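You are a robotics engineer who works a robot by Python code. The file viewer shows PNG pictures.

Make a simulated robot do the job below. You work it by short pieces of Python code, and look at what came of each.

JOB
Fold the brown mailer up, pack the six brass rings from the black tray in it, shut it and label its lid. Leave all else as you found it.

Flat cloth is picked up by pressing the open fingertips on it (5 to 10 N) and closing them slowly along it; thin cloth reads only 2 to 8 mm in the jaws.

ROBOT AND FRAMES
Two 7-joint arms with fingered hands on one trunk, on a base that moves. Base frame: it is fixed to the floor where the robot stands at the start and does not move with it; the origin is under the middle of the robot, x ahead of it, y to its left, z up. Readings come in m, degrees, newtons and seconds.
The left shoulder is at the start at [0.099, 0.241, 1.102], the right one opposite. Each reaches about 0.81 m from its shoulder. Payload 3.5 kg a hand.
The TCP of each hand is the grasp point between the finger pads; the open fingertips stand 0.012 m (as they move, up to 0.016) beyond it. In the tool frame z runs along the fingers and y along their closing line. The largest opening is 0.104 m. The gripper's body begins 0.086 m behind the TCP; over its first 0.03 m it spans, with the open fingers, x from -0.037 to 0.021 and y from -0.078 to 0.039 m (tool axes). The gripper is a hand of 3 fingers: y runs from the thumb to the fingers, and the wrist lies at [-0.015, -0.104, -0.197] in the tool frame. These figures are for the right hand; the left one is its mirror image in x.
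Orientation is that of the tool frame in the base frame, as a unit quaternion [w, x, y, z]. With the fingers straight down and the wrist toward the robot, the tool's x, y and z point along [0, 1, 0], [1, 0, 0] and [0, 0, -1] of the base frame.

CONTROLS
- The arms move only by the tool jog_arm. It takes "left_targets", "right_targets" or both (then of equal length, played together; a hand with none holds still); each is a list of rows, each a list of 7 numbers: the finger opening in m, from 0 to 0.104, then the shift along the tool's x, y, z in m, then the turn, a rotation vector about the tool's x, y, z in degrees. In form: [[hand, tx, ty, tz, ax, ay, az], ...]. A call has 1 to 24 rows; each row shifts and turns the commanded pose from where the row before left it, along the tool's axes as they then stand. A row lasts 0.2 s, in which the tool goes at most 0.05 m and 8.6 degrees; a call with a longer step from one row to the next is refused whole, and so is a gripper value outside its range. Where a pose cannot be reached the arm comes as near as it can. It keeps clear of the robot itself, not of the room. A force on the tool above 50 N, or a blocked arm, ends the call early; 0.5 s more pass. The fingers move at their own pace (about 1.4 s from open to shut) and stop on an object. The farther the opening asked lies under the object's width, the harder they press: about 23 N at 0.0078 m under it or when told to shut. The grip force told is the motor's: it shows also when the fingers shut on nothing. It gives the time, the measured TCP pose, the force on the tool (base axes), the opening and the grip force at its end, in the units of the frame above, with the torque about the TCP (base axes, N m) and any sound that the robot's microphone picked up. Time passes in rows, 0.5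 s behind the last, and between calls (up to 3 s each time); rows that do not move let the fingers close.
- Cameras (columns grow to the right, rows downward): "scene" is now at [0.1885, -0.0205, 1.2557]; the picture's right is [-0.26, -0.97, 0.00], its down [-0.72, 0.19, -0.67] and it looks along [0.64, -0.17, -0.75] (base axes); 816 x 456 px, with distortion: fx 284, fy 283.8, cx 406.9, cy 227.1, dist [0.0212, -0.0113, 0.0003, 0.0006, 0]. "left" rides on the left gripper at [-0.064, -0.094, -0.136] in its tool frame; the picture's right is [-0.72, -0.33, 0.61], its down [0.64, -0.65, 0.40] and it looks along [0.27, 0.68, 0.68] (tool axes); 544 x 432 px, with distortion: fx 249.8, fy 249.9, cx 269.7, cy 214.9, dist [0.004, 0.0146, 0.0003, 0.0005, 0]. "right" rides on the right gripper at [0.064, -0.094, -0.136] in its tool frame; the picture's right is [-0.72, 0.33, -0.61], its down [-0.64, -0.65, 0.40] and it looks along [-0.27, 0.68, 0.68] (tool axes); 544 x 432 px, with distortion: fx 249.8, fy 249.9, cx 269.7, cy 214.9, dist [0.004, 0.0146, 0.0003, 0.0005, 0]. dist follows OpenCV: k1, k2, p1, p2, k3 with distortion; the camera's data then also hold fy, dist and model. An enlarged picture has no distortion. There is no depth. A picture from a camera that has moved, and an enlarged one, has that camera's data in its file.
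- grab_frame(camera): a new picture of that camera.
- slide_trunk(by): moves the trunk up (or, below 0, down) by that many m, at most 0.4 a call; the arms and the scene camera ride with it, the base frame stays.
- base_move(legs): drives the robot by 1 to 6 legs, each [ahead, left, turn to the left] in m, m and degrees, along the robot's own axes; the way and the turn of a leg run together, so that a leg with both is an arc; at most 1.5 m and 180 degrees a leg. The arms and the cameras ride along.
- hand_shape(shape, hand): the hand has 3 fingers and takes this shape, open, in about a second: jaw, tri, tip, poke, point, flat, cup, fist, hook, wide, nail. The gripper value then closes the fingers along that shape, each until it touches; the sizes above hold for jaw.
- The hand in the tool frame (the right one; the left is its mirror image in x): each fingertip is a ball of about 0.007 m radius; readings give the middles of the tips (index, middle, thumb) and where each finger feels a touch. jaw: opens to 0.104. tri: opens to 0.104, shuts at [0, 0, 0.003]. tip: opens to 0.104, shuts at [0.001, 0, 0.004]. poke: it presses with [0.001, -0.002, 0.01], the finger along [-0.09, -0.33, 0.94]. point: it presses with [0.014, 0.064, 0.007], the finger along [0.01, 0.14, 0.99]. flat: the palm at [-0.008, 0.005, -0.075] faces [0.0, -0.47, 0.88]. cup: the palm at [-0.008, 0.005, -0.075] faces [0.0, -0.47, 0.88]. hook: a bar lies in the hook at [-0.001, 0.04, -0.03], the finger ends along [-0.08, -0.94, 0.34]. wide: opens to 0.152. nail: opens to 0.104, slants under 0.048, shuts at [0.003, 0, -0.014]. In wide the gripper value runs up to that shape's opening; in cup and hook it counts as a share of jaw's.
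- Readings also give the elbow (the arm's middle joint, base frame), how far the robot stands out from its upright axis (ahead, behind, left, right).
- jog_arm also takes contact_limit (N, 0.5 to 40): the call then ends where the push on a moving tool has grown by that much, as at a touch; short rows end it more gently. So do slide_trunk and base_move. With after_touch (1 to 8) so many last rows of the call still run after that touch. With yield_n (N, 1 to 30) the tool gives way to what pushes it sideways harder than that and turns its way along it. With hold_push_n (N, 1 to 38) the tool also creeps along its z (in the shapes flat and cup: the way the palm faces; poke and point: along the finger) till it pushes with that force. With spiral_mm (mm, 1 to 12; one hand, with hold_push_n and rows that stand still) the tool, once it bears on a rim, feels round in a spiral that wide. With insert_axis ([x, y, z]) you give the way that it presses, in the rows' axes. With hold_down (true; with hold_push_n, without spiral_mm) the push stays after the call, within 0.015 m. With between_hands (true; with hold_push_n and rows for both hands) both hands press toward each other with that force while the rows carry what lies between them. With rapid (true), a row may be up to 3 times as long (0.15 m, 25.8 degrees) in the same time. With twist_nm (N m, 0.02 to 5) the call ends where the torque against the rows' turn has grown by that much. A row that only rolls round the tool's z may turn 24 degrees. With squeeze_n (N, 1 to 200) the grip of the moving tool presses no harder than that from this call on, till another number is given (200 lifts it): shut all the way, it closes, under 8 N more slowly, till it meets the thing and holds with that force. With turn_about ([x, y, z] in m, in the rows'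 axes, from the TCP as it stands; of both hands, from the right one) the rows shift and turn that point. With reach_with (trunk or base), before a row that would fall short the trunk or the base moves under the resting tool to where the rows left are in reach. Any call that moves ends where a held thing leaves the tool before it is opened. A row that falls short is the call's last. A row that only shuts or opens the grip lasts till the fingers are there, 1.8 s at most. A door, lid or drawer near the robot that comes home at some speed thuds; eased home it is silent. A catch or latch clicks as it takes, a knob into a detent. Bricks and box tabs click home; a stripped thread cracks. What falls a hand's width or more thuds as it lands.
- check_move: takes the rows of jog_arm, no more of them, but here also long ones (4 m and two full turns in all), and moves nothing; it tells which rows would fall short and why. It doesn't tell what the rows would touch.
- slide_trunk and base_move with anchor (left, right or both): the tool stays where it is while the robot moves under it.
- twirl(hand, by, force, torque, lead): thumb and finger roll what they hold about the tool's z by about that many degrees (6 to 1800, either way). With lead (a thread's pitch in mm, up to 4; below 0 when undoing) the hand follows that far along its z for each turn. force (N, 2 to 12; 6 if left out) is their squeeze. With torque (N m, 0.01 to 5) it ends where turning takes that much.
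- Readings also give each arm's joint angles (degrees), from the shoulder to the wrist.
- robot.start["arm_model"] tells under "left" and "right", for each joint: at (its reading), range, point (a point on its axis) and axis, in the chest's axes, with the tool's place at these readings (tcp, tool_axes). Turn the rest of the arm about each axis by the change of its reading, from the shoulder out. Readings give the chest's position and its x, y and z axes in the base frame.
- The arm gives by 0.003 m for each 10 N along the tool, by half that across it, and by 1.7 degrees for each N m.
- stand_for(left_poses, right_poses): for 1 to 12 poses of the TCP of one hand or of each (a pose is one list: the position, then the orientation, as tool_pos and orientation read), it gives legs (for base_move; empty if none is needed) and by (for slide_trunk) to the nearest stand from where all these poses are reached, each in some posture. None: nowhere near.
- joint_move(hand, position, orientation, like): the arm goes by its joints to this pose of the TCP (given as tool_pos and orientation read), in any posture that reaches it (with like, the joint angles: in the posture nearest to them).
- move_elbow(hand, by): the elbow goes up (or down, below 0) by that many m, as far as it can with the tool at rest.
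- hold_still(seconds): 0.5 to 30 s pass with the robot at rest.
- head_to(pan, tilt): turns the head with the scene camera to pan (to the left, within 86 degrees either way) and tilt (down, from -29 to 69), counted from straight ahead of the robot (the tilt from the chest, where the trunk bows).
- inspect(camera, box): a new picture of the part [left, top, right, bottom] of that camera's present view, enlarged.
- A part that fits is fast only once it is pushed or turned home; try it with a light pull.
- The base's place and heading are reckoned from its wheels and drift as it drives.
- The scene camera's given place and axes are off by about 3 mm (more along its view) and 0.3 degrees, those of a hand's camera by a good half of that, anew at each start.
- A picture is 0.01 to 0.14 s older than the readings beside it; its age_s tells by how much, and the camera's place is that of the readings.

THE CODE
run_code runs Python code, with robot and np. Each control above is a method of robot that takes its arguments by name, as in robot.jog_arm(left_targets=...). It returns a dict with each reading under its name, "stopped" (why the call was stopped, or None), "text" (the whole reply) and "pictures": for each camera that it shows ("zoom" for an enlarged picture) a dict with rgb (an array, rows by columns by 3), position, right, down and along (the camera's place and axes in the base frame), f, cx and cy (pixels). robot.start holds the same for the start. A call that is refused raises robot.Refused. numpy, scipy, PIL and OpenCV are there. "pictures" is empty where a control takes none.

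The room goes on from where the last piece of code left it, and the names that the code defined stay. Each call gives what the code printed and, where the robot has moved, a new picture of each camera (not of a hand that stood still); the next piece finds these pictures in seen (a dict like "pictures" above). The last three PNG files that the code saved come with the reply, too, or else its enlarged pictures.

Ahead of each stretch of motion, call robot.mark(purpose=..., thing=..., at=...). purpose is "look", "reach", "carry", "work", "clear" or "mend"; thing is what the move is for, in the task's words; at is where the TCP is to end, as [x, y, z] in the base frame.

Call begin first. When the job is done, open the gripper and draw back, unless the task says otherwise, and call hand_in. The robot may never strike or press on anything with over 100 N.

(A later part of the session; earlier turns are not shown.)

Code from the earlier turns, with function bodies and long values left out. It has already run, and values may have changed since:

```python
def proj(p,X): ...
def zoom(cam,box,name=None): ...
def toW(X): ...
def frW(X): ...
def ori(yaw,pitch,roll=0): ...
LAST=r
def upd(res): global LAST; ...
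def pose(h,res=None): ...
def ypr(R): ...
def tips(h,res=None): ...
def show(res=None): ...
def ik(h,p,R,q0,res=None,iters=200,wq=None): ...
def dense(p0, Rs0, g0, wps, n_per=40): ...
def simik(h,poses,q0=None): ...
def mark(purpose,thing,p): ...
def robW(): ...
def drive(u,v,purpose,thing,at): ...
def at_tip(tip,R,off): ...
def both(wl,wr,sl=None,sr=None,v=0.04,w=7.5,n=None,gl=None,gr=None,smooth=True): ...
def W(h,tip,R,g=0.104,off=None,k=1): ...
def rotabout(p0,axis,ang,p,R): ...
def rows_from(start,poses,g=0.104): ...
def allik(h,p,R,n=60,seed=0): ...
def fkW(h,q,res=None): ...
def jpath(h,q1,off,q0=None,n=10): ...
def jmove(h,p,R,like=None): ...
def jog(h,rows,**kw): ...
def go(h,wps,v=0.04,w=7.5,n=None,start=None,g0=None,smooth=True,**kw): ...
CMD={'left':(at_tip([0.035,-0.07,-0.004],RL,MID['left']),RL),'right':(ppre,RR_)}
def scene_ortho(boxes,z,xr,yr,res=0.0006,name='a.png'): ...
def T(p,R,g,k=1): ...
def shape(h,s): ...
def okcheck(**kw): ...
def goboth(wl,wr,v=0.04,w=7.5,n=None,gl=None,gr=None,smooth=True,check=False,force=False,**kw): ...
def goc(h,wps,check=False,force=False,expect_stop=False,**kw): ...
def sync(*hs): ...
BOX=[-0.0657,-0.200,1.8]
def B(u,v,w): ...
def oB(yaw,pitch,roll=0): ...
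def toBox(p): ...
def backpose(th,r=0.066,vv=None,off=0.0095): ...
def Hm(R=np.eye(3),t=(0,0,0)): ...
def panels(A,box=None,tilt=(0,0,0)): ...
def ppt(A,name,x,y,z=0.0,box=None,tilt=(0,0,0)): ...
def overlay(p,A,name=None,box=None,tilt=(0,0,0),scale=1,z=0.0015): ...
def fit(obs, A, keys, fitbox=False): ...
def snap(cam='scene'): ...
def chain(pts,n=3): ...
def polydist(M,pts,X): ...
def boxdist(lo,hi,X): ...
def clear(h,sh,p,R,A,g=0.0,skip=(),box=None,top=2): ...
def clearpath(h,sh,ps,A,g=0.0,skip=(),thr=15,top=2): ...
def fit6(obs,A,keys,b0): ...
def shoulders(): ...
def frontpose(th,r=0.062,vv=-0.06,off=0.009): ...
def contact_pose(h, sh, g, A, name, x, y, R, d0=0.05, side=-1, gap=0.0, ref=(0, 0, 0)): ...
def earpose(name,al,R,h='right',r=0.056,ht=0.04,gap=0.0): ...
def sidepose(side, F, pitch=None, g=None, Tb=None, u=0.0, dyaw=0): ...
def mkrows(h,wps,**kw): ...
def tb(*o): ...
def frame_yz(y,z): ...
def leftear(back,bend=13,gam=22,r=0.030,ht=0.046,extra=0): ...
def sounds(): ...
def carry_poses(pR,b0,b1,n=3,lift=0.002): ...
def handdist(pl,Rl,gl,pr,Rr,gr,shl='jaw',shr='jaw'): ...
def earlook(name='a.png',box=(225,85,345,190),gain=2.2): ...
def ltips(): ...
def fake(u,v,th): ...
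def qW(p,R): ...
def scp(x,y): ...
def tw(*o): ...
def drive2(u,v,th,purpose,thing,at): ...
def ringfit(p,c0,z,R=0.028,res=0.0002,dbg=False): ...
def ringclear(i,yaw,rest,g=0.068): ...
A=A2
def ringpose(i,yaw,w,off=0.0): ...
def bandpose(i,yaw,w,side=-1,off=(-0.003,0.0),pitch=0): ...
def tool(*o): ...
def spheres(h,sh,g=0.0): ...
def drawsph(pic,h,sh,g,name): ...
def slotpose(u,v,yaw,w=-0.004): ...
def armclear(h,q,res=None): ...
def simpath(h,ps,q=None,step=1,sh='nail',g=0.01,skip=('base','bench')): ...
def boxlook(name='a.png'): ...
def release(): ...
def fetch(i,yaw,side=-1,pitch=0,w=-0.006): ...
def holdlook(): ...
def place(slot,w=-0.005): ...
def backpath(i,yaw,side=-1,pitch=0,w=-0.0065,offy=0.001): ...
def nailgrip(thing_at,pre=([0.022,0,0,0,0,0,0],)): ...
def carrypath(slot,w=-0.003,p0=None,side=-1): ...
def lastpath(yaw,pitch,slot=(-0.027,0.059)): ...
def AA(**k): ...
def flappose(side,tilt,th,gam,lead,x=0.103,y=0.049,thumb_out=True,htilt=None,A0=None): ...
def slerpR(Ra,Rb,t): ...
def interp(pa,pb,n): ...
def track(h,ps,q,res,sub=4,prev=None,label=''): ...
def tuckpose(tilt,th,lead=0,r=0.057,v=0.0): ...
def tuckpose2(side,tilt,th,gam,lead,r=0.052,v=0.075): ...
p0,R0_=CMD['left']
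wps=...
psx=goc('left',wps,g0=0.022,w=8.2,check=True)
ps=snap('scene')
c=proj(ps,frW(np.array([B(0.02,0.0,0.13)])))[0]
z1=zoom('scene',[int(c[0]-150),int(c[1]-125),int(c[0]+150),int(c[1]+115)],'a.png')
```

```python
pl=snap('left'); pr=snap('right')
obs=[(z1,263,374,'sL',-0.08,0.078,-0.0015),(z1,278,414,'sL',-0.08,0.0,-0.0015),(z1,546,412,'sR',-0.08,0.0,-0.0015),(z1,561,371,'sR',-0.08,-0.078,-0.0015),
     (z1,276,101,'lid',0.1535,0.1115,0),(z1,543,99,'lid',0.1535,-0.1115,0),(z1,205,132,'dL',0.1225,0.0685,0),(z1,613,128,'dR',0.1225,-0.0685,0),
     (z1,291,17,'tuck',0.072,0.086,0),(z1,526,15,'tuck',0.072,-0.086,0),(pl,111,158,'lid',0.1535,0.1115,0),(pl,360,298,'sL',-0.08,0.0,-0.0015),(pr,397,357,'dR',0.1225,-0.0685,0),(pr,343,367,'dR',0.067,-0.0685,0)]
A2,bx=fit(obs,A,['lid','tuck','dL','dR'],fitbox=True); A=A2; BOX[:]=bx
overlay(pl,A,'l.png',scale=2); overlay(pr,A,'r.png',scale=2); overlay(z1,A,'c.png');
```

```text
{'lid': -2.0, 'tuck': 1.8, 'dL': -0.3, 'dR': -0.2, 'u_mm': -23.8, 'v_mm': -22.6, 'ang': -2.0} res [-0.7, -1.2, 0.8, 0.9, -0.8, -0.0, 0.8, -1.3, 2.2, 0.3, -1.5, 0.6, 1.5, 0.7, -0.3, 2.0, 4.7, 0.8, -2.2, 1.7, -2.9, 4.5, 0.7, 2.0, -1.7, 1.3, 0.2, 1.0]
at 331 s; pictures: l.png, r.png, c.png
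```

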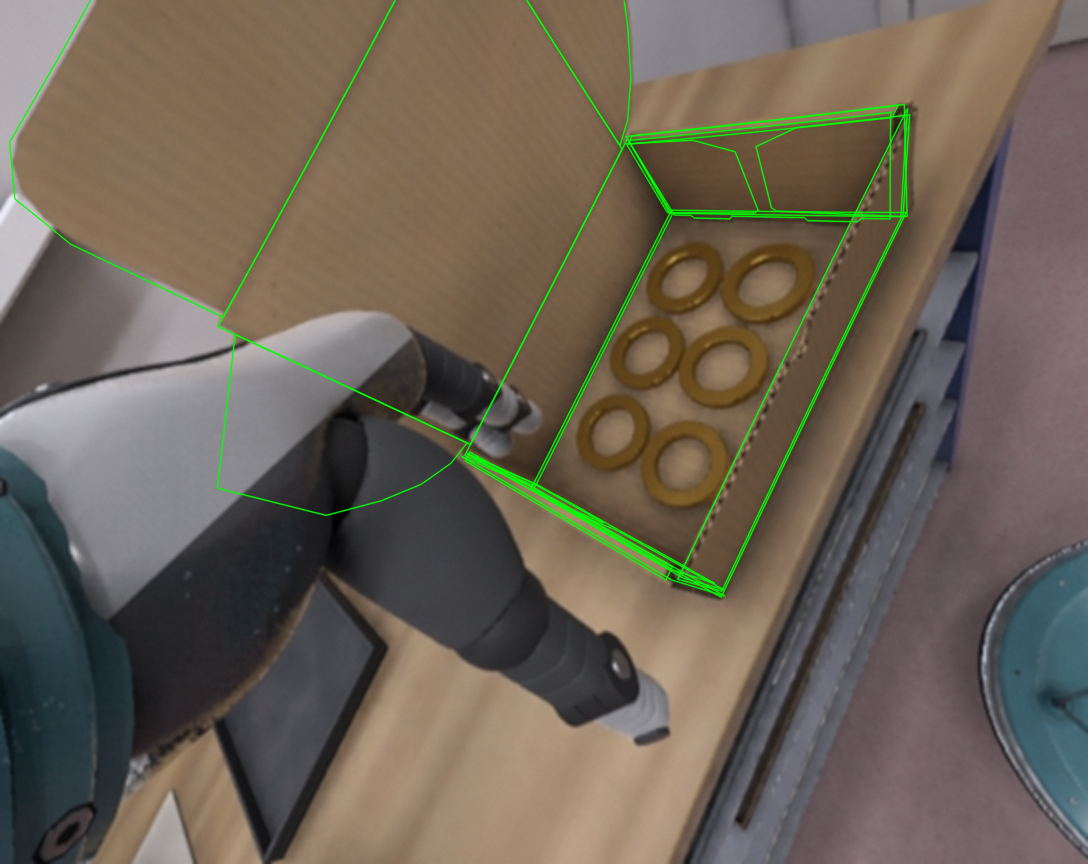

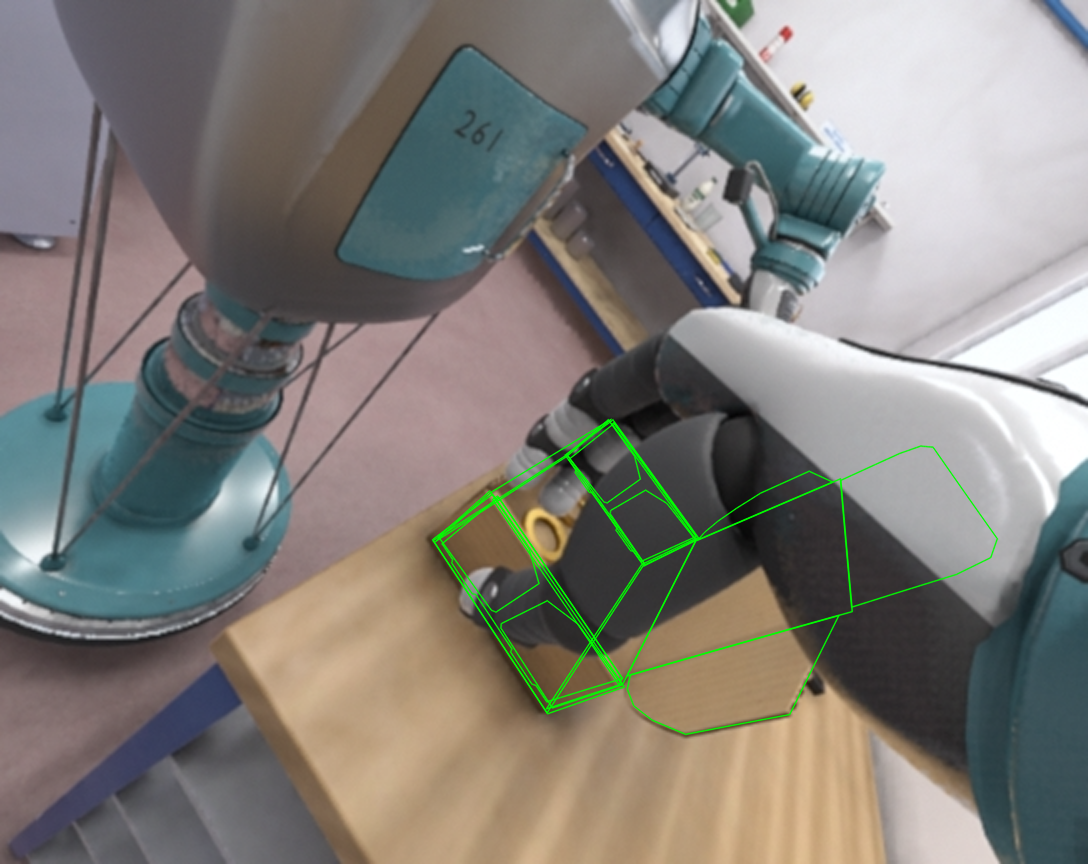

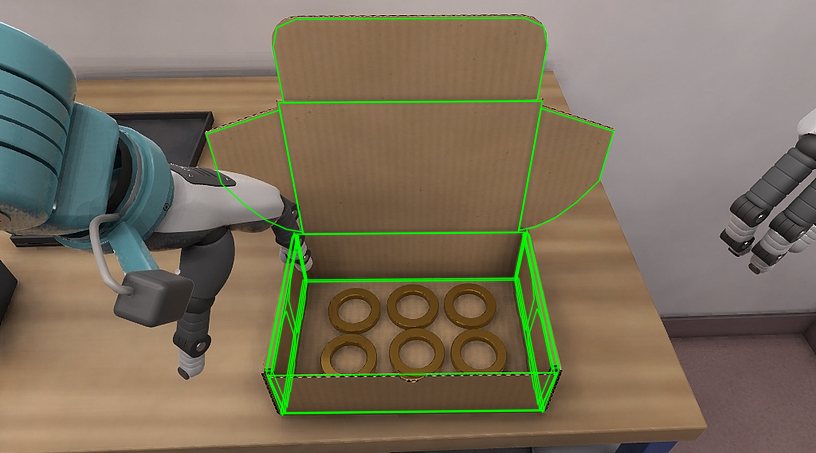

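```python
def back(pr,d): return (pr[0]-pr[1][:,2]*d,pr[1])
tk0=tuckpose2('R',-2,2,35,12,r=0.052,v=0.082)
fl0=flappose('L',0,0,45,15)
pl0,Rl0=CMD['left']; pr0,Rr0=CMD['right']
flw=back(fl0,0.06)
wl=[T([-0.05,0.19,0.19],slerpR(Rl0,flw[1],0.4),0.06),T([0.02,0.225,0.215],slerpR(Rl0,flw[1],0.75),0.04),T(*flw,0.035)]
wr=[T(back(tk0,0.075)[0]+[-0.03,-0.01,0],slerpR(Rr0,tk0[1],0.8),0.035),T(*back(tk0,0.035),0.035,1.3),T(*tk0,0.035,1.6)]
pa,pb=goboth(wl,wr,gl=0.097,gr=0.035,w=8.2,check=True)
simpath('left',pa,step=2,sh='jaw',g=0.05); simpath('right',pb,step=2,sh='jaw',g=0.035);
```

```text
18 rows True
0 [-0.084  0.116  0.157] [112.  56. -97. 139.  72. -66.  55.] 0.0 [-0.2   0.46  0.37] [(204, 'tuck'), (223, 'dL')] [(67, 't1L', 'idx')]
2 [-0.076  0.145  0.169] [111.  67. -97. 139.  79. -55.  27.] 0.0 [-0.25  0.5   0.35] [(225, 'tuck'), (231, 'dL')] [(83, 'sL', 'idx')]
4 [-0.065  0.169  0.179] [110.  75. -96. 134.  94. -48.  -6.] 0.0 [-0.28  0.51  0.34] [(237, 'dL'), (239, 'dispenser')] [(99, 'dL', 'mid')]
6 [-0.051  0.188  0.189] [108.  78. -94. 127. 114. -47. -41.] 0.0 [-0.3   0.52  0.34] [(231, 'dispenser'), (241, 'dL')] [(95, 'dL', 'mid')]
8 [-0.033  0.204  0.198] [104.  77. -91. 116. 131. -54. -71.] 0.0 [-0.29  0.52  0.33] [(213, 'board'), (224, 'dispenser')] [(87, 'dL', 'mid')]
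10 [-0.008  0.217  0.207] [101.  72. -88. 102. 141. -65. -95.] 0.0 [-0.27  0.51  0.33] [(163, 'board'), (218, 'dispenser')] [(77, 'dL', 'mid')]
12 [0.015 0.225 0.214] [  99.   64.  -86.   88.  146.  -79. -114.] 0.0 [-0.23  0.49  0.33] [(125, 'board'), (211, 'dispenser')] [(71, 'dL', 'mid')]
14 [0.033 0.219 0.218] [  99.   55.  -85.   75.  147.  -91. -129.] 0.0 [-0.19  0.46  0.33] [(115, 'board'), (206, 'dispenser')] [(64, 'dL', 'mid')]
16 [0.047 0.195 0.222] [  99.   45.  -84.   63.  145. -102. -143.] 0.0 [-0.16  0.42  0.33] [(134, 'board'), (202, 'dispenser')] [(46, 'dL', 'thumb')]
17 [0.053 0.179 0.223] [  99.   39.  -83.   56.  144. -107. -150.] 0.0 [-0.14  0.39  0.33] [(153, 'board'), (199, 'dL')] [(33, 'dL', 'thumb')]
0 [-0.079 -0.275  0.216] [ 93.  61. -73.  92. -42.  96.  99.] 0.0 [-0.26 -0.5   0.32] [(232, 'dR'), (250, 'tuck')] [(135, 'dR', 'mid')]
2 [-0.061 -0.261  0.254] [ 96.  56. -69.  87. -40. 100.  92.] 0.0 [-0.24 -0.49  0.33] [(247, 'dR'), (251, 'tuck')] [(126, 'dR', 'thumb')]
4 [-0.043 -0.245  0.283] [ 98.  51. -67.  81. -39. 104.  84.] 0.0 [-0.22 -0.47  0.34] [(251, 'tuck'), (258, 'dR')] [(116, 'dR', 'thumb')]
6 [-0.025 -0.228  0.304] [ 99.  45. -65.  74. -39. 107.  75.] 0.0 [-0.2  -0.45  0.34] [(248, 'tuck'), (258, 'dR')] [(112, 'dR', 'thumb')]
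8 [-0.007 -0.21   0.317] [100.  40. -63.  67. -40. 110.  64.] 0.0 [-0.18 -0.43  0.35] [(241, 'tuck'), (249, 'dR')] [(94, 'tuck', 'thumb')]
10 [ 0.011 -0.192  0.324] [100.  34. -61.  60. -42. 113.  52.] 0.0 [-0.16 -0.4   0.35] [(226, 'tuck'), (236, 'dR')] [(70, 'tuck', 'thumb')]
12 [ 0.03  -0.172  0.322] [102.  29. -66.  52. -42. 115.  38.] 0.0 [-0.15 -0.38  0.36] [(209, 'tuck'), (221, 'dR')] [(47, 'tuck', 'thumb')]
14 [ 0.05  -0.151  0.31 ] [106.  23. -77.  42. -37. 115.  22.] 0.0 [-0.14 -0.35  0.37] [(184, 'tuck'), (202, 'dR')] [(24, 'tuck', 'thumb')]
16 [ 0.06  -0.125  0.293] [105.  19. -80.  38. -37. 113.  15.] 0.0 [-0.13 -0.33  0.37] [(156, 'tuck'), (180, 'dR')] [(14, 'tuck', 'thumb')]
17 [ 0.061 -0.11   0.282] [104.  18. -80.  40. -37. 111.  15.] 0.0 [-0.13 -0.33  0.36] [(141, 'tuck'), (169, 'dR')] [(15, 'tuck', 'idx')]
at 333 s; pictures: scene
```

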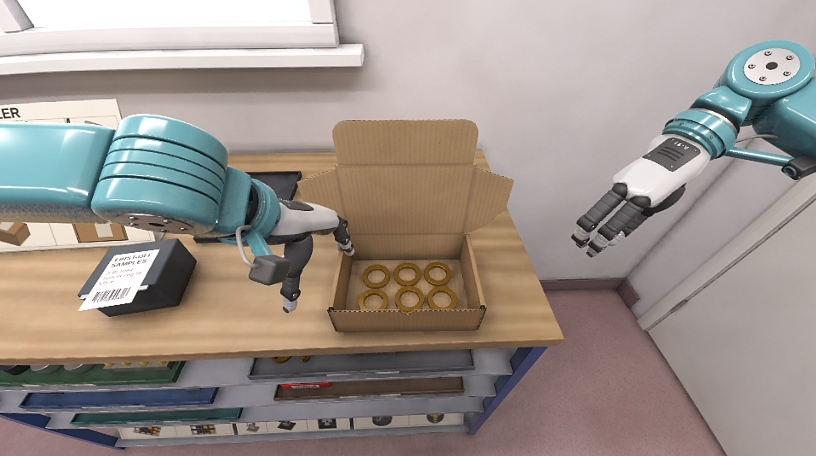

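```python
tk0=tuckpose2('R',-2,2,32,17,r=0.051,v=0.083)
wr=[T(back(tk0,0.075)[0]+[-0.03,-0.01,0],slerpR(Rr0,tk0[1],0.8),0.035),T(*back(tk0,0.035),0.035,1.3),T(*tk0,0.035,1.6)]
mark('reach','tuck flap of the mailer',tk0[0])
res=goboth(wl,wr,gl=0.097,gr=0.035,w=8.2); show()
ps=snap('scene'); c=proj(ps,frW(np.array([tk0[0]])))[0]; zoom('scene',[int(c[0]-60),int(c[1]-40),int(c[0]+60),int(c[1]+40)],'a.png')
pr=snap('right'); overlay(pr,A,'r.png',scale=2);
print(clear('right','jaw',*pose('right'),A,0.035,top=4))
```

```text
t 338.2 stopped None []
left p [0.0559 0.1781 0.2214] ypr [-165.7    1.6   44.9] F [-0.5  0.2  0. ] w 0.0348 0.0 jaw q [98.4, 39.0, -82.7, 55.6, 143.5, -107.0, -149.6]
   tips [[0.0298, 0.1727, 0.2148], [0.0355, 0.1625, 0.2271], [0.0788, 0.1817, 0.2188]] []
right p [ 0.0597 -0.1109  0.2824] ypr [-158.2  -28.3  -54.6] F [-1.  -0.2  0. ] w 0.0322 0.2 jaw q [96.6, 20.5, -61.7, 47.5, -50.7, 111.0, 17.4]
   tips [[0.0384, -0.1096, 0.2688], [0.034, -0.1006, 0.2827], [0.0837, -0.1094, 0.2886]] []
[(13, 'tuck', 'thumb'), (38, 'lid', 'idx'), (50, 'dR', 'idx'), (186, 'back', 'idx')]
at 338 s; pictures: scene, right, left, a.png, r.png
```

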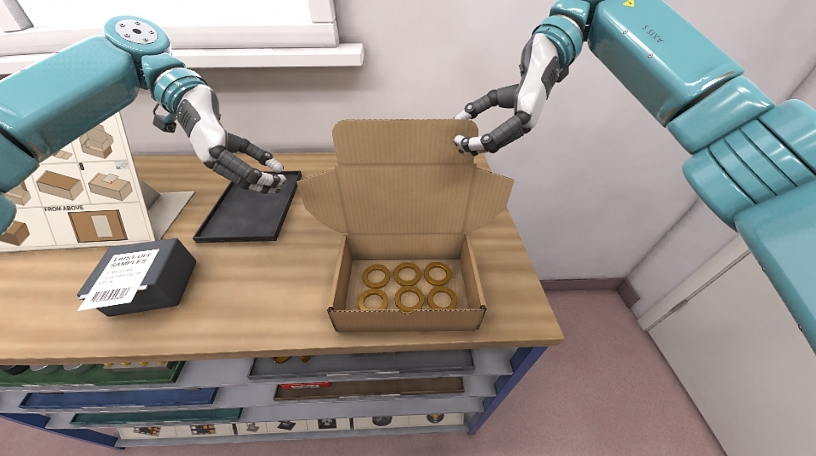

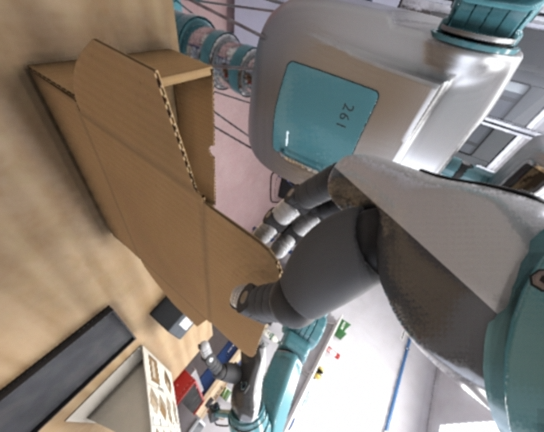

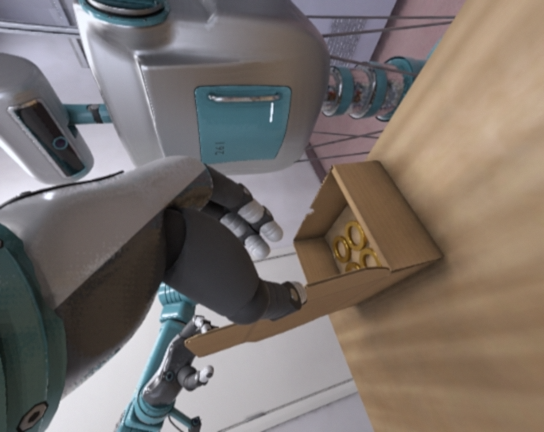

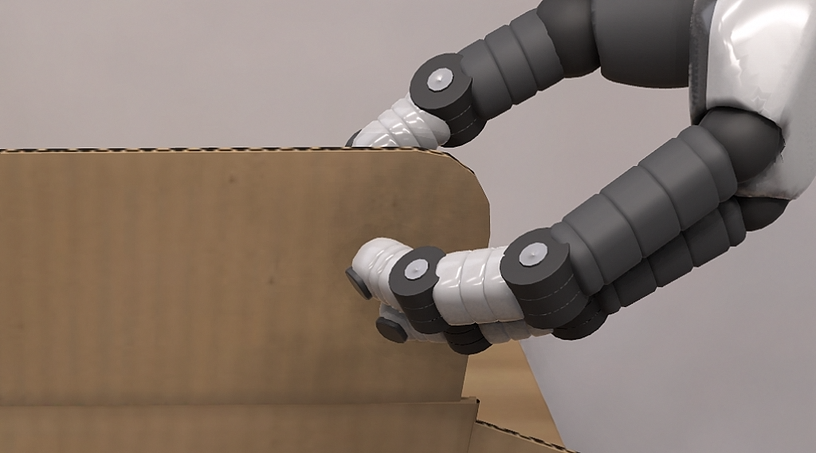

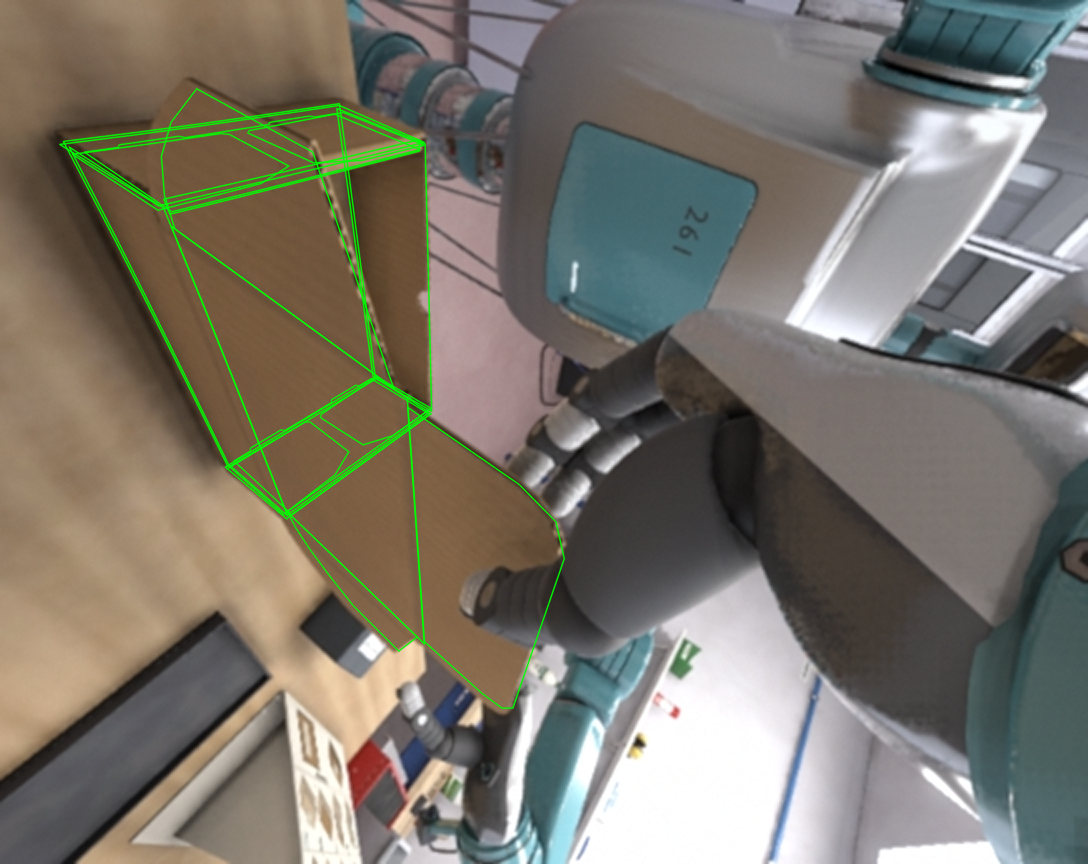

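```python
seq=[(-2,6,13),(0,18,10),(3,35,7),(4,60,2),(4,90,-6)]
TK=[tuckpose2('R',t,th,32,ld,r=0.051,v=0.083) for t,th,ld in seq]
w0=[T(*TK[0],0.0)]; wf=[T(*p,0.0) for p in TK[1:]]
_c=CMD['right']; CMD['right']=TK[0]; psx=goc('right',wf,g0=0.0,w=6.5,check=True); CMD['right']=_c
for (t,th,ld),p in zip(seq,TK): print(clear('right','jaw',*p,AA(lid=t,tuck=th),0.003,skip=('tuck',),top=2),clear('left','jaw',*pose('left'),AA(lid=t,tuck=th),0.035,top=1))
mark('work','tuck flap of the mailer',TK[-1][0])
res=goc('right',w0,g0=0.0,n=4,squeeze_n=200); show()
if LAST['right_finger_force']>8:
    res=goc('right',wf,g0=0.0,w=6.5,expect_stop=True); show()
ps=snap('scene'); c=proj(ps,frW(np.array([B(0.02,0.0,0.13)])))[0]
z1=zoom('scene',[int(c[0]-150),int(c[1]-125),int(c[0]+150),int(c[1]+115)]); overlay(z1,AA(lid=4,tuck=90),'c.png'); pl=snap('left'); overlay(pl,AA(lid=4,tuck=90),'l.png',scale=2);
```

```text
11 rows True
[(36, 'lid', 'idx'), (48, 'dR', 'idx')] [(28, 'dL', 'thumb')]
[(36, 'lid', 'idx'), (48, 'dR', 'idx')] [(30, 'dL', 'thumb')]
[(37, 'lid', 'idx'), (48, 'dR', 'idx')] [(28, 'dL', 'idx')]
[(38, 'lid', 'idx'), (46, 'dR', 'idx')] [(27, 'dL', 'idx')]
[(38, 'lid', 'idx'), (44, 'dR', 'idx')] [(27, 'dL', 'idx')]
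t 340.0 stopped None []
left p [0.0558 0.1785 0.2215] ypr [-165.7    1.6   44.9] F [ 0.   0.  -0.1] w 0.0363 0.1 jaw q [98.4, 39.0, -82.7, 55.6, 143.5, -107.0, -149.6]
   tips [[0.0305, 0.1745, 0.2149], [0.0338, 0.1621, 0.2266], [0.0812, 0.1823, 0.2186]] []
right p [ 0.058  -0.109   0.2829] ypr [-158.3  -28.   -54.7] F [-1.3  2.4  0.7] w 0.0001 22.7 jaw q [96.4, 20.9, -61.5, 48.5, -50.4, 110.7, 18.1]
   tips [[0.0557, -0.1081, 0.2731], [0.0541, -0.1025, 0.2908], [0.067, -0.1073, 0.2833]] [('right_touch', [[0.0083, 0.0015, 0.0042], [-0.0083, -0.0031, 0.0024], [-0.0001, -0.0049, 0.0026]])]
t 342.6 stopped None []
left p [0.0555 0.1781 0.2217] ypr [-165.8    1.4   44.7] F [ 0.4 -0.1  0.2] w 0.0363 0.1 jaw q [98.5, 39.0, -82.7, 55.6, 143.6, -107.1, -149.5]
   tips [[0.0303, 0.174, 0.215], [0.0336, 0.1616, 0.2267], [0.081, 0.1819, 0.2188]] []
right p [-0.009  -0.1066  0.229 ] ypr [-123.7  -88.7   -2.5] F [-1.7 -0.2  4.2] w 0.0001 22.8 jaw q [73.5, 58.3, -59.2, 130.3, -99.3, 54.8, 12.2]
   tips [[-0.001, -0.1069, 0.2269], [-0.0158, -0.099, 0.2266], [-0.0071, -0.1038, 0.2379]] [('right_touch', [[0.0068, -0.0017, 0.0042], [-0.0103, -0.002, 0.0018], [0.0004, -0.0058, 0.0035]])]
at 343 s; pictures: scene, right, c.png, l.png
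```

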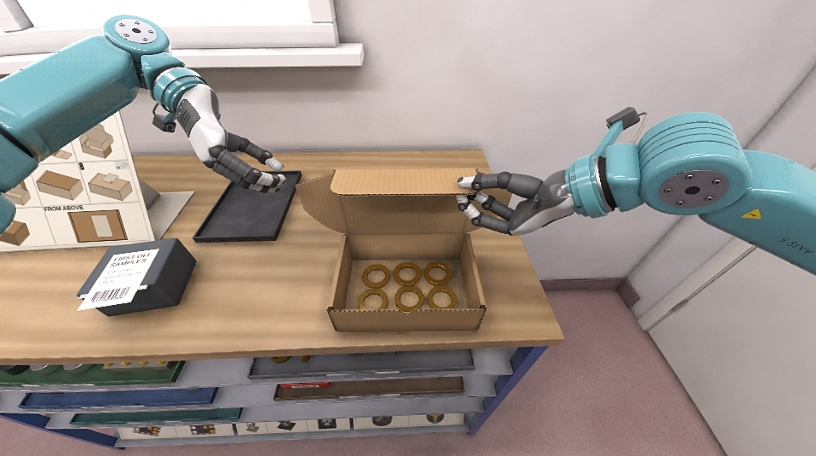

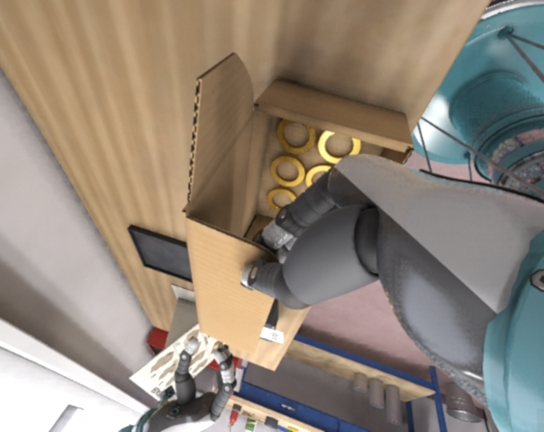

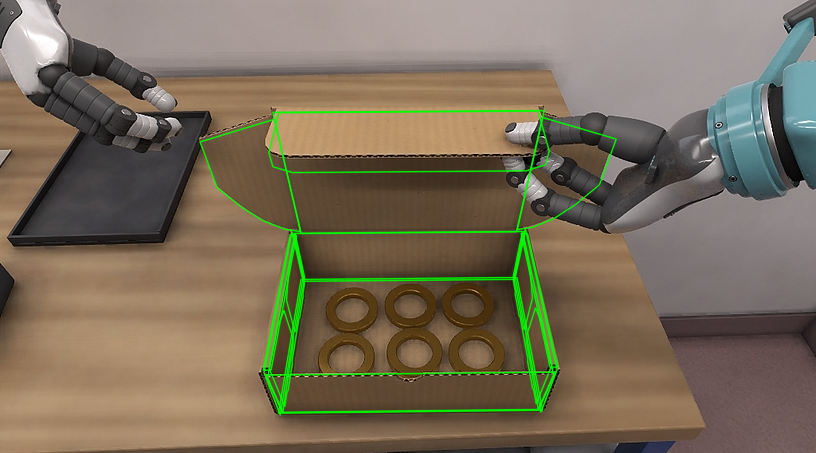

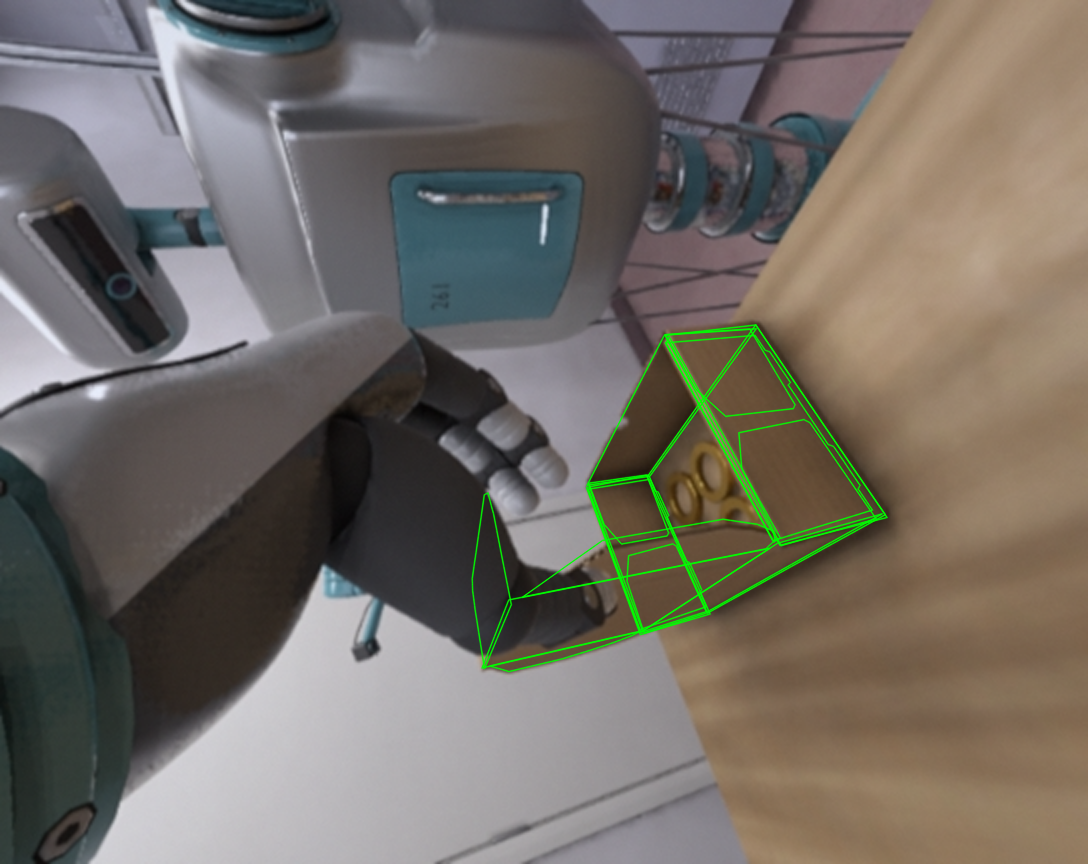

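```python
r1=tuckpose2('R',2,62,32,4,r=0.051,v=0.083); r2=tuckpose2('R',1,54,32,0,r=0.051,v=0.083)
fr0=flappose('R',0,0,45,15); frw=back(fr0,0.05)
r3=back(r2,0.055)
wr=[T(*r1,0.02,1.2),T(*r2,0.04,1.5),T(*r3,0.04),T(0.5*(r3[0]+frw[0])+[0,-0.028,0.008],slerpR(r3[1],frw[1],0.5),0.036),T(*frw,0.036)]
psx=goc('right',wr,g0=0.0,w=8,check=True); A1=AA(lid=0,tuck=54); _A=A; A=A1; simpath('right',psx,step=1,sh='jaw',g=0.04); A=_A
```

```text
15 rows True
0 [-0.005 -0.109  0.237] [ 77.  56. -59. 126. -91.  60.  12.] 0.0 [-0.25 -0.49  0.27] [(151, 'tuck'), (186, 'dR')] [(-5, 'tuck', 'thumb')]
1 [-0.001 -0.109  0.245] [ 80.  54. -58. 121. -84.  65.  13.] 0.0 [-0.24 -0.48  0.28] [(152, 'tuck'), (188, 'dR')] [(-4, 'tuck', 'thumb')]
2 [ 0.002 -0.109  0.252] [ 82.  51. -58. 116. -78.  70.  13.] 0.0 [-0.22 -0.47  0.28] [(153, 'tuck'), (190, 'dR')] [(4, 'tuck', 'thumb')]
3 [ 0.006 -0.11   0.255] [ 84.  49. -58. 112. -74.  73.  14.] 0.0 [-0.22 -0.47  0.29] [(154, 'tuck'), (189, 'dR')] [(9, 'tuck', 'thumb')]
4 [ 0.009 -0.11   0.257] [ 85.  47. -58. 107. -70.  77.  15.] 0.0 [-0.21 -0.46  0.29] [(155, 'tuck'), (188, 'dR')] [(13, 'tuck', 'thumb')]
5 [ 0.007 -0.114  0.262] [ 86.  46. -58. 104. -67.  80.  15.] 0.0 [-0.2  -0.46  0.3 ] [(161, 'tuck'), (193, 'dR')] [(17, 'tuck', 'thumb')]
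6 [-0.015 -0.151  0.276] [ 86.  53. -55. 108. -63.  82.  14.] 0.0 [-0.23 -0.48  0.3 ] [(202, 'tuck'), (226, 'dR')] [(30, 'tuck', 'thumb')]
7 [-0.013 -0.174  0.275] [ 87.  54. -55. 104. -59.  87.  15.] 0.0 [-0.24 -0.49  0.3 ] [(217, 'tuck'), (233, 'dR')] [(46, 'tuck', 'thumb')]
8 [-0.006 -0.194  0.27 ] [ 88.  53. -56.  97. -56.  92.  17.] 0.0 [-0.23 -0.48  0.31] [(228, 'tuck'), (234, 'dR')] [(58, 'tuck', 'mid')]
9 [ 0.004 -0.209  0.263] [ 89.  52. -58.  90. -54.  96.  19.] 0.0 [-0.22 -0.48  0.31] [(232, 'dR'), (235, 'tuck')] [(66, 'tuck', 'mid')]
10 [ 0.012 -0.217  0.255] [ 90.  49. -60.  83. -53. 100.  22.] 0.0 [-0.21 -0.47  0.31] [(227, 'dR'), (237, 'tuck')] [(61, 'dR', 'thumb')]
11 [ 0.02  -0.219  0.247] [ 90.  46. -62.  77. -51. 103.  25.] 0.0 [-0.2  -0.45  0.31] [(218, 'dR'), (235, 'tuck')] [(51, 'dR', 'thumb')]
12 [ 0.027 -0.221  0.238] [ 91.  43. -63.  70. -50. 106.  29.] 0.0 [-0.19 -0.44  0.31] [(207, 'dR'), (230, 'tuck')] [(40, 'dR', 'thumb')]
13 [ 0.034 -0.222  0.227] [ 91.  39. -65.  62. -48. 109.  32.] 0.0 [-0.18 -0.43  0.31] [(196, 'dR'), (225, 'tuck')] [(30, 'dR', 'thumb')]
14 [ 0.041 -0.222  0.216] [ 91.  35. -67.  53. -47. 112.  34.] 0.0 [-0.17 -0.41  0.31] [(184, 'dR'), (217, 'tuck')] [(24, 'dR', 'thumb')]
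at 343 s; pictures: scene
```

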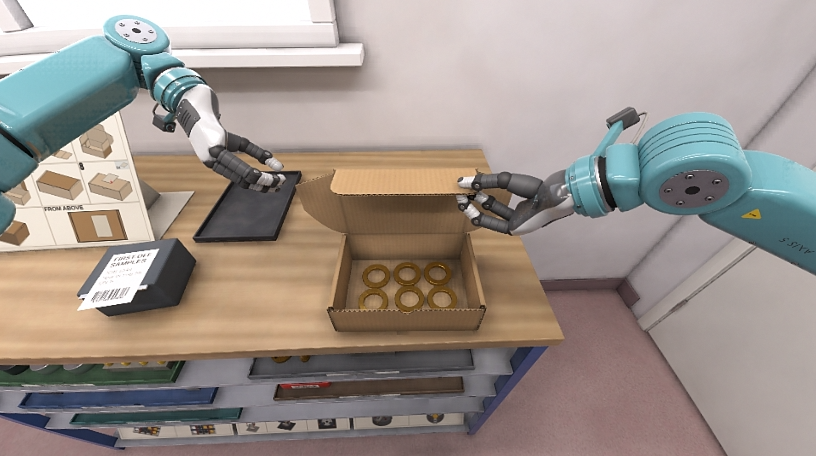

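```python
mark('reach','dust flap of the mailer',fr0[0])
res=goc('right',wr,g0=0.0,w=8); show()
ps=snap('scene'); c=proj(ps,frW(np.array([B(0.02,0.0,0.13)])))[0]
z1=zoom('scene',[int(c[0]-150),int(c[1]-125),int(c[0]+150),int(c[1]+115)],'a.png'); overlay(z1,A1,'c.png'); pr=snap('right'); overlay(pr,A1,'r.png',scale=2); pl=snap('left')
```

```text
t 346.2 stopped None []
left p [0.0557 0.1781 0.2217] ypr [-165.8    1.4   44.7] F [-0.4 -0.2  0.8] w 0.0363 0.2 jaw q [98.2, 38.9, -82.8, 55.5, 143.5, -107.0, -149.8]
   tips [[0.0305, 0.174, 0.215], [0.0338, 0.1616, 0.2267], [0.0812, 0.1819, 0.2188]] []
right p [ 0.041  -0.2218  0.2173] ypr [162.    1.7 -44.8] F [-0.   0.2 -0.5] w 0.0342 0.1 jaw q [90.6, 34.7, -65.6, 52.5, -47.9, 112.8, 33.9]
   tips [[0.0168, -0.2162, 0.2115], [0.0197, -0.2038, 0.2236], [0.0663, -0.2268, 0.2143]] []
at 346 s; pictures: scene, right, a.png, c.png, r.png
```

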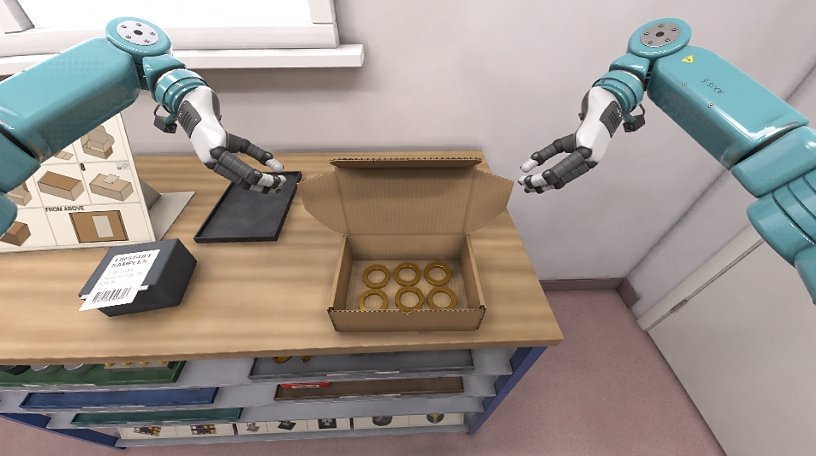

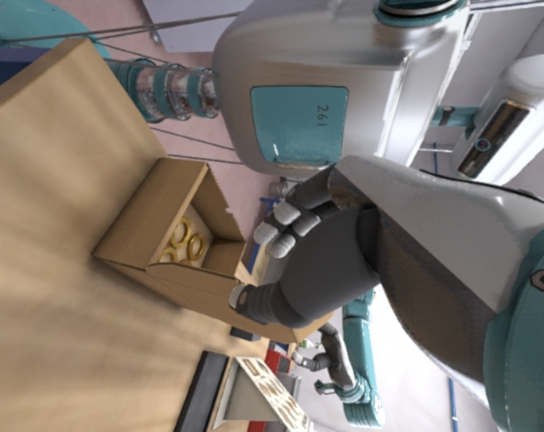

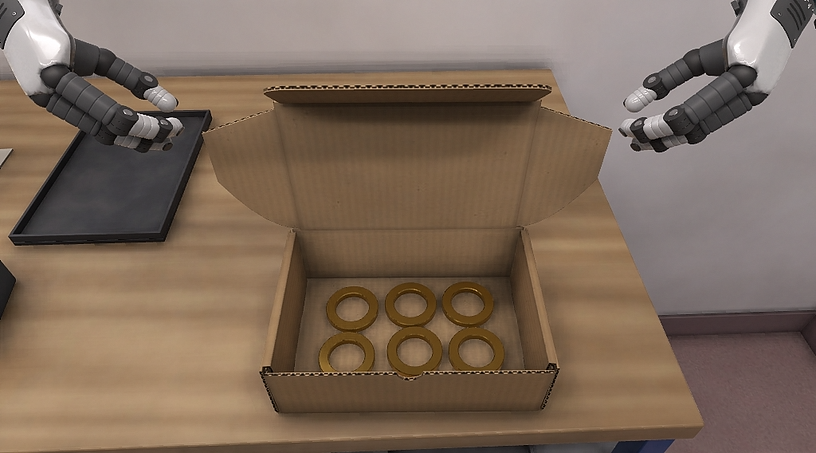

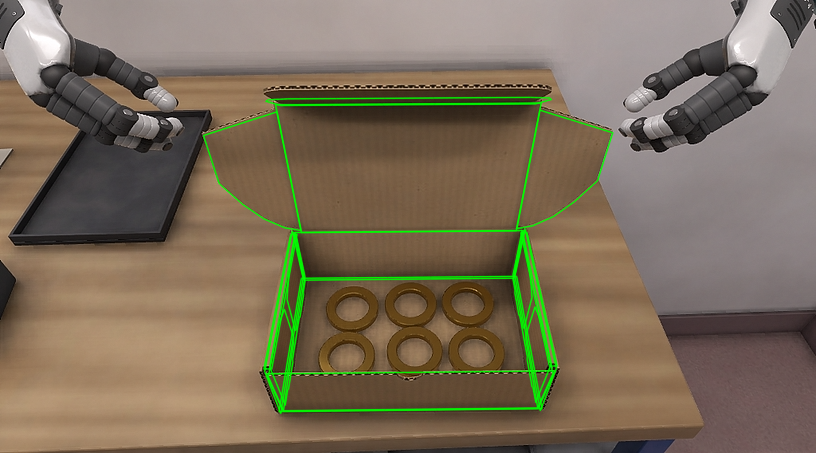

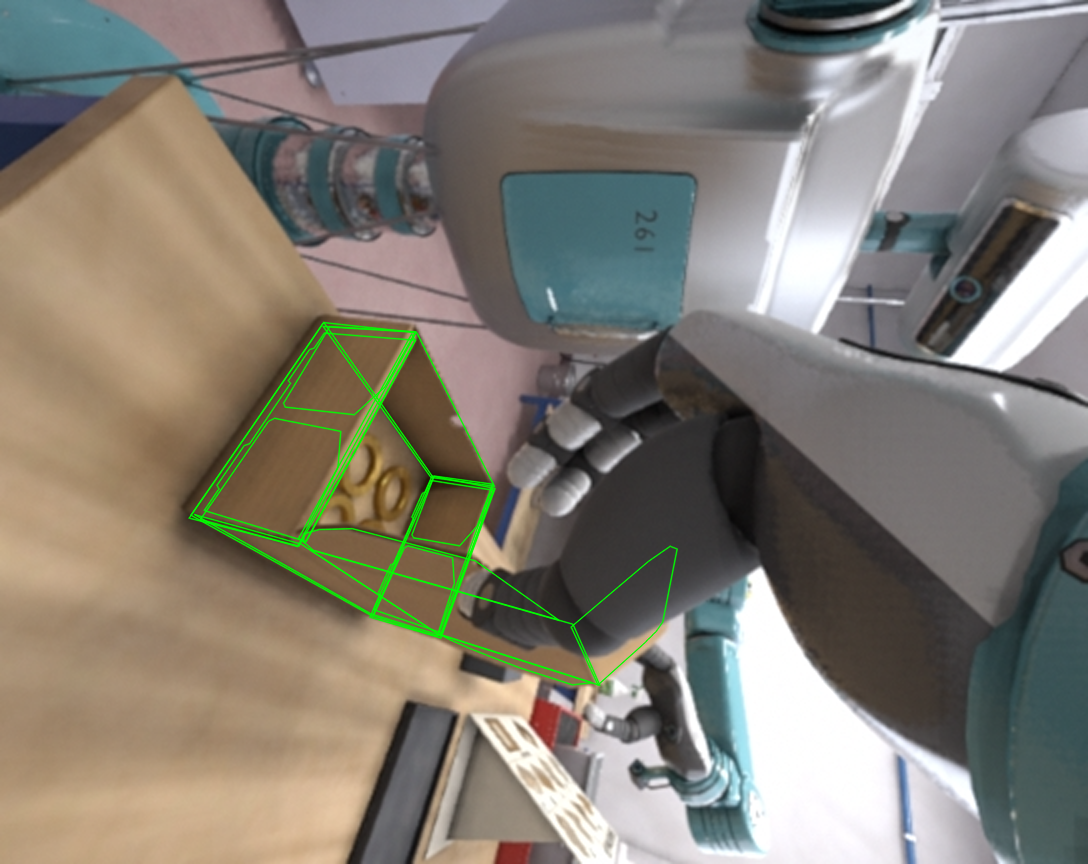

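```python
A.update(lid=-1,tuck=46,dL=0,dR=0)
def fp(side,t,th,ld,ht,gam=45):
    p,R=flappose(side,t,th,gam,ld,htilt=ht); return p+R@np.array([0,0.0025,0]),R
s0=(-1,0,15,-1); seq=[(-1,8,12,-1),(0,30,5,0),(2,60,-6,2),(4,95,-15,4)]; seq2=[(20,95,-15,15),(35,94,-14,26)]
wl=[T(*fp('L',*s0),0.036)]; wr=[T(*fp('R',*s0),0.036)]
pa,pb=goboth(wl,wr,n=4,gl=0.036,gr=0.036,check=True)
_c=dict(CMD); CMD['left']=wl[0][:2]; CMD['right']=wr[0][:2]
WL=[T(*fp('L',*s),0) for s in seq+seq2]; WR=[T(*fp('R',*s),0) for s in seq+seq2]
a,b,pa2,pb2=both(WL,WR,sl=CMD['left'],sr=CMD['right'],gl=0,gr=0,w=6.5); CMD.update(_c)
ra,rb,_,_=both(wl,wr,sl=CMD['left'],sr=CMD['right'],n=4,gl=0.036,gr=0.036)
print(len(a),robot.check_move(left_targets=(ra+a)[:24],right_targets=(rb+b)[:24])['text'][:400])
simik('left',pa+pa2); simik('right',pb+pb2)
```

```text
4 rows True
14 left hand would fall short: row 17, 18 (row 17: joint 4 at its end (1 is at the shoulder); short by 0.004 m and 1.0 degrees; the last pose is in reach with the trunk moved by 0.05 m; with reach_with the robot looks for a place from which the rows are in reach)
right hand would fall short: row 18 (row 18: joint 4 at its end (1 is at the shoulder); short by 0.017 m and 6.0 degrees; the last pose is 
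0 [0.056 0.168 0.212] [  97.   38.  -83.   56.  143. -105. -150.] 0.0 [-0.14  0.39  0.33]
1 [0.058 0.158 0.202] [  96.   37.  -83.   56.  143. -104. -150.] 0.0 [-0.13  0.38  0.33]
2 [0.06  0.147 0.191] [  95.   35.  -84.   55.  143. -103. -151.] 0.0 [-0.13  0.37  0.32]
3 [0.062 0.137 0.181] [  94.   34.  -84.   55.  142. -102. -151.] 0.0 [-0.13  0.37  0.32]
4 [0.053 0.136 0.181] [  94.   40.  -84.   66.  143.  -92. -144.] 0.0 [-0.14  0.4   0.31]
5 [0.045 0.134 0.181] [  93.   46.  -83.   77.  142.  -83. -138.] 0.0 [-0.16  0.42  0.31]
6 [0.036 0.131 0.181] [  93.   51.  -84.   86.  141.  -74. -132.] 0.0001 [-0.18  0.44  0.31]
7 [0.028 0.126 0.181] [  93.   55.  -85.   94.  138.  -66. -126.] 0.0001 [-0.19  0.46  0.32]
8 [0.02 0.12 0.18] [  94.   58.  -86.  103.  135.  -57. -118.] 0.0001 [-0.21  0.47  0.32]
9 [0.014 0.114 0.18 ] [  96.   61.  -88.  110.  129.  -48. -109.] 0.0001 [-0.22  0.48  0.32]
10 [0.01  0.106 0.179] [ 98.  62. -91. 116. 121. -40. -98.] 0.0 [-0.22  0.48  0.33]
11 [0.008 0.097 0.179] [102.  62. -96. 121. 110. -33. -83.] 0.0 [-0.22  0.48  0.34]
12 [0.007 0.088 0.179] [ 106.   61. -101.  125.   92.  -28.  -61.] 0.0 [-0.22  0.48  0.35]
13 [0.004 0.083 0.178] [ 107.   59. -102.  130.   71.  -30.  -37.] 0.0 [-0.21  0.47  0.35]
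14 [-0.003  0.082  0.174] [102.  60. -99. 135.  54. -33. -23.] 0.0001 [-0.21  0.47  0.34]
15 [-0.021  0.083  0.161] [ 94.  63. -97. 141.  34. -35. -15.] 0.0 [-0.22  0.48  0.31]
16 [-0.033  0.083  0.148] [  90.   63. -101.  144.   14.  -36.   -6.] 0.0033 [-0.23  0.49  0.3 ]
17 [-0.043  0.084  0.134] [  85.   64. -106.  144.   -8.  -36.    3.] 0.0102 [-0.23  0.49  0.28]
0 [ 0.044 -0.213  0.207] [ 90.  34. -66.  53. -49. 111.  34.] 0.0002 [-0.16 -0.4   0.3 ]
1 [ 0.046 -0.205  0.198] [ 89.  33. -66.  53. -49. 110.  33.] 0.0002 [-0.16 -0.4   0.3 ]
2 [ 0.048 -0.196  0.189] [ 88.  32. -67.  52. -49. 109.  33.] 0.0002 [-0.16 -0.39  0.3 ]
3 [ 0.05  -0.187  0.181] [ 87.  31. -67.  51. -50. 108.  32.] 0.0002 [-0.16 -0.39  0.29]
4 [ 0.042 -0.186  0.181] [ 85.  37. -66.  64. -49. 100.  40.] 0.0 [-0.17 -0.42  0.28]
5 [ 0.034 -0.183  0.181] [ 83.  43. -65.  74. -49.  91.  47.] 0.0 [-0.19 -0.44  0.28]
6 [ 0.026 -0.18   0.181] [ 81.  47. -64.  84. -50.  82.  53.] 0.0001 [-0.21 -0.46  0.28]
7 [ 0.018 -0.175  0.181] [ 80.  52. -64.  93. -52.  74.  60.] 0.0001 [-0.23 -0.47  0.27]
8 [ 0.01  -0.168  0.18 ] [ 79.  55. -65. 101. -55.  65.  67.] 0.0001 [-0.24 -0.49  0.28]
9 [ 0.004 -0.161  0.18 ] [ 79.  58. -66. 108. -60.  57.  76.] 0.0001 [-0.25 -0.49  0.28]
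10 [ 0.001 -0.153  0.179] [ 80.  60. -68. 114. -67.  50.  86.] 0.0 [-0.26 -0.5   0.28]
11 [-0.    -0.144  0.179] [ 81.  60. -71. 119. -77.  44.  99.] 0.0 [-0.26 -0.5   0.29]
12 [-0.002 -0.135  0.179] [ 83.  60. -74. 124. -90.  41. 116.] 0.0 [-0.26 -0.5   0.29]
13 [-0.004 -0.13   0.178] [  84.   59.  -75.  129. -105.   41.  133.] 0.0001 [-0.26 -0.5   0.29]
14 [-0.011 -0.128  0.174] [  81.   60.  -75.  134. -119.   41.  144.] 0.0 [-0.26 -0.5   0.28]
15 [-0.028 -0.128  0.161] [  74.   62.  -75.  140. -136.   39.  150.] 0.0 [-0.28 -0.51  0.27]
16 [-0.04  -0.128  0.148] [  65.   64.  -74.  144. -153.   38.  154.] 0.0 [-0.29 -0.51  0.25]
17 [-0.05  -0.128  0.134] [  45.   63.  -62.  144. -164.   36.  148.] 0.0067 [-0.32 -0.51  0.21]
at 346 s; pictures: scene
```

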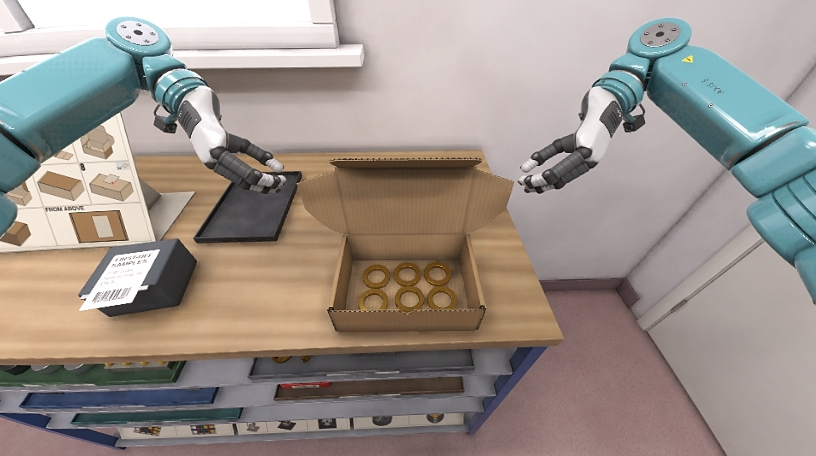

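```python
for seq2 in ([(20,95,-18,9),(34,94,-20,13)],[(20,95,-18,11),(34,94,-21,17)]):
    seq=[(-1,8,12,-1),(0,30,5,0),(2,60,-7,2),(4,95,-17,4)]
    WL=[T(*fp('L',*s),0) for s in seq+seq2]; WR=[T(*fp('R',*s),0) for s in seq+seq2]
    a,b,pa2,pb2=both(WL,WR,sl=wl[0][:2],sr=wr[0][:2],gl=0,gr=0,w=6.5)
    print(len(a),robot.check_move(left_targets=(ra+a)[:24],right_targets=(rb+b)[:24])['text'][:300])
    s=seq2[-1]; print(clear('left','jaw',*fp('L',*s),AA(lid=s[0],dL=s[1],dR=s[1]),0.003,skip=('dL',),top=3))
    for h,pp_ in (('left',pa+pa2),('right',pb+pb2)):
        q=LAST[h+'_joint angles']
        for p,R in pp_: q,e,el=ik(h,p,R,q)
        print(h,q.round(0),e)
```

```text
12 every row is in reach
left fingertips at the last pose, as now bent (base frame): [[0.632, -0.289, 1.033], [0.64, -0.294, 1.047], [0.656, -0.245, 1.041]]
right fingertips at the last pose, as now bent (base frame): [[0.604, -0.451, 1.035], [0.613, -0.449, 1.049], [0.611, -0.501, 1.043]]
[(17, 'tuck', 'palm'), (33, 'lid', 'mid'), (48, 't1L', 'idx')]
left [  92.   65. -100.  141.   36.  -29.  -23.] 1.9590239840319457e-05
right [  72.   66.  -78.  140. -132.   33.  140.] 6.82424388059494e-06
12 every row is in reach
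left fingertips at the last pose, as now bent (base frame): [[0.632, -0.289, 1.032], [0.639, -0.293, 1.047], [0.656, -0.245, 1.042]]
right fingertips at the last pose, as now bent (base frame): [[0.604, -0.451, 1.034], [0.612, -0.449, 1.049], [0.612, -0.501, 1.044]]
[(24, 'tuck', 'palm'), (34, 'lid', 'mid'), (47, 't1L', 'idx')]
left [  89.   66. -100.  142.   29.  -28.  -22.] 6.762014020511168e-06
right [  70.   66.  -78.  141. -138.   31.  140.] 2.5035540193268e-06
at 346 s; pictures: scene
```

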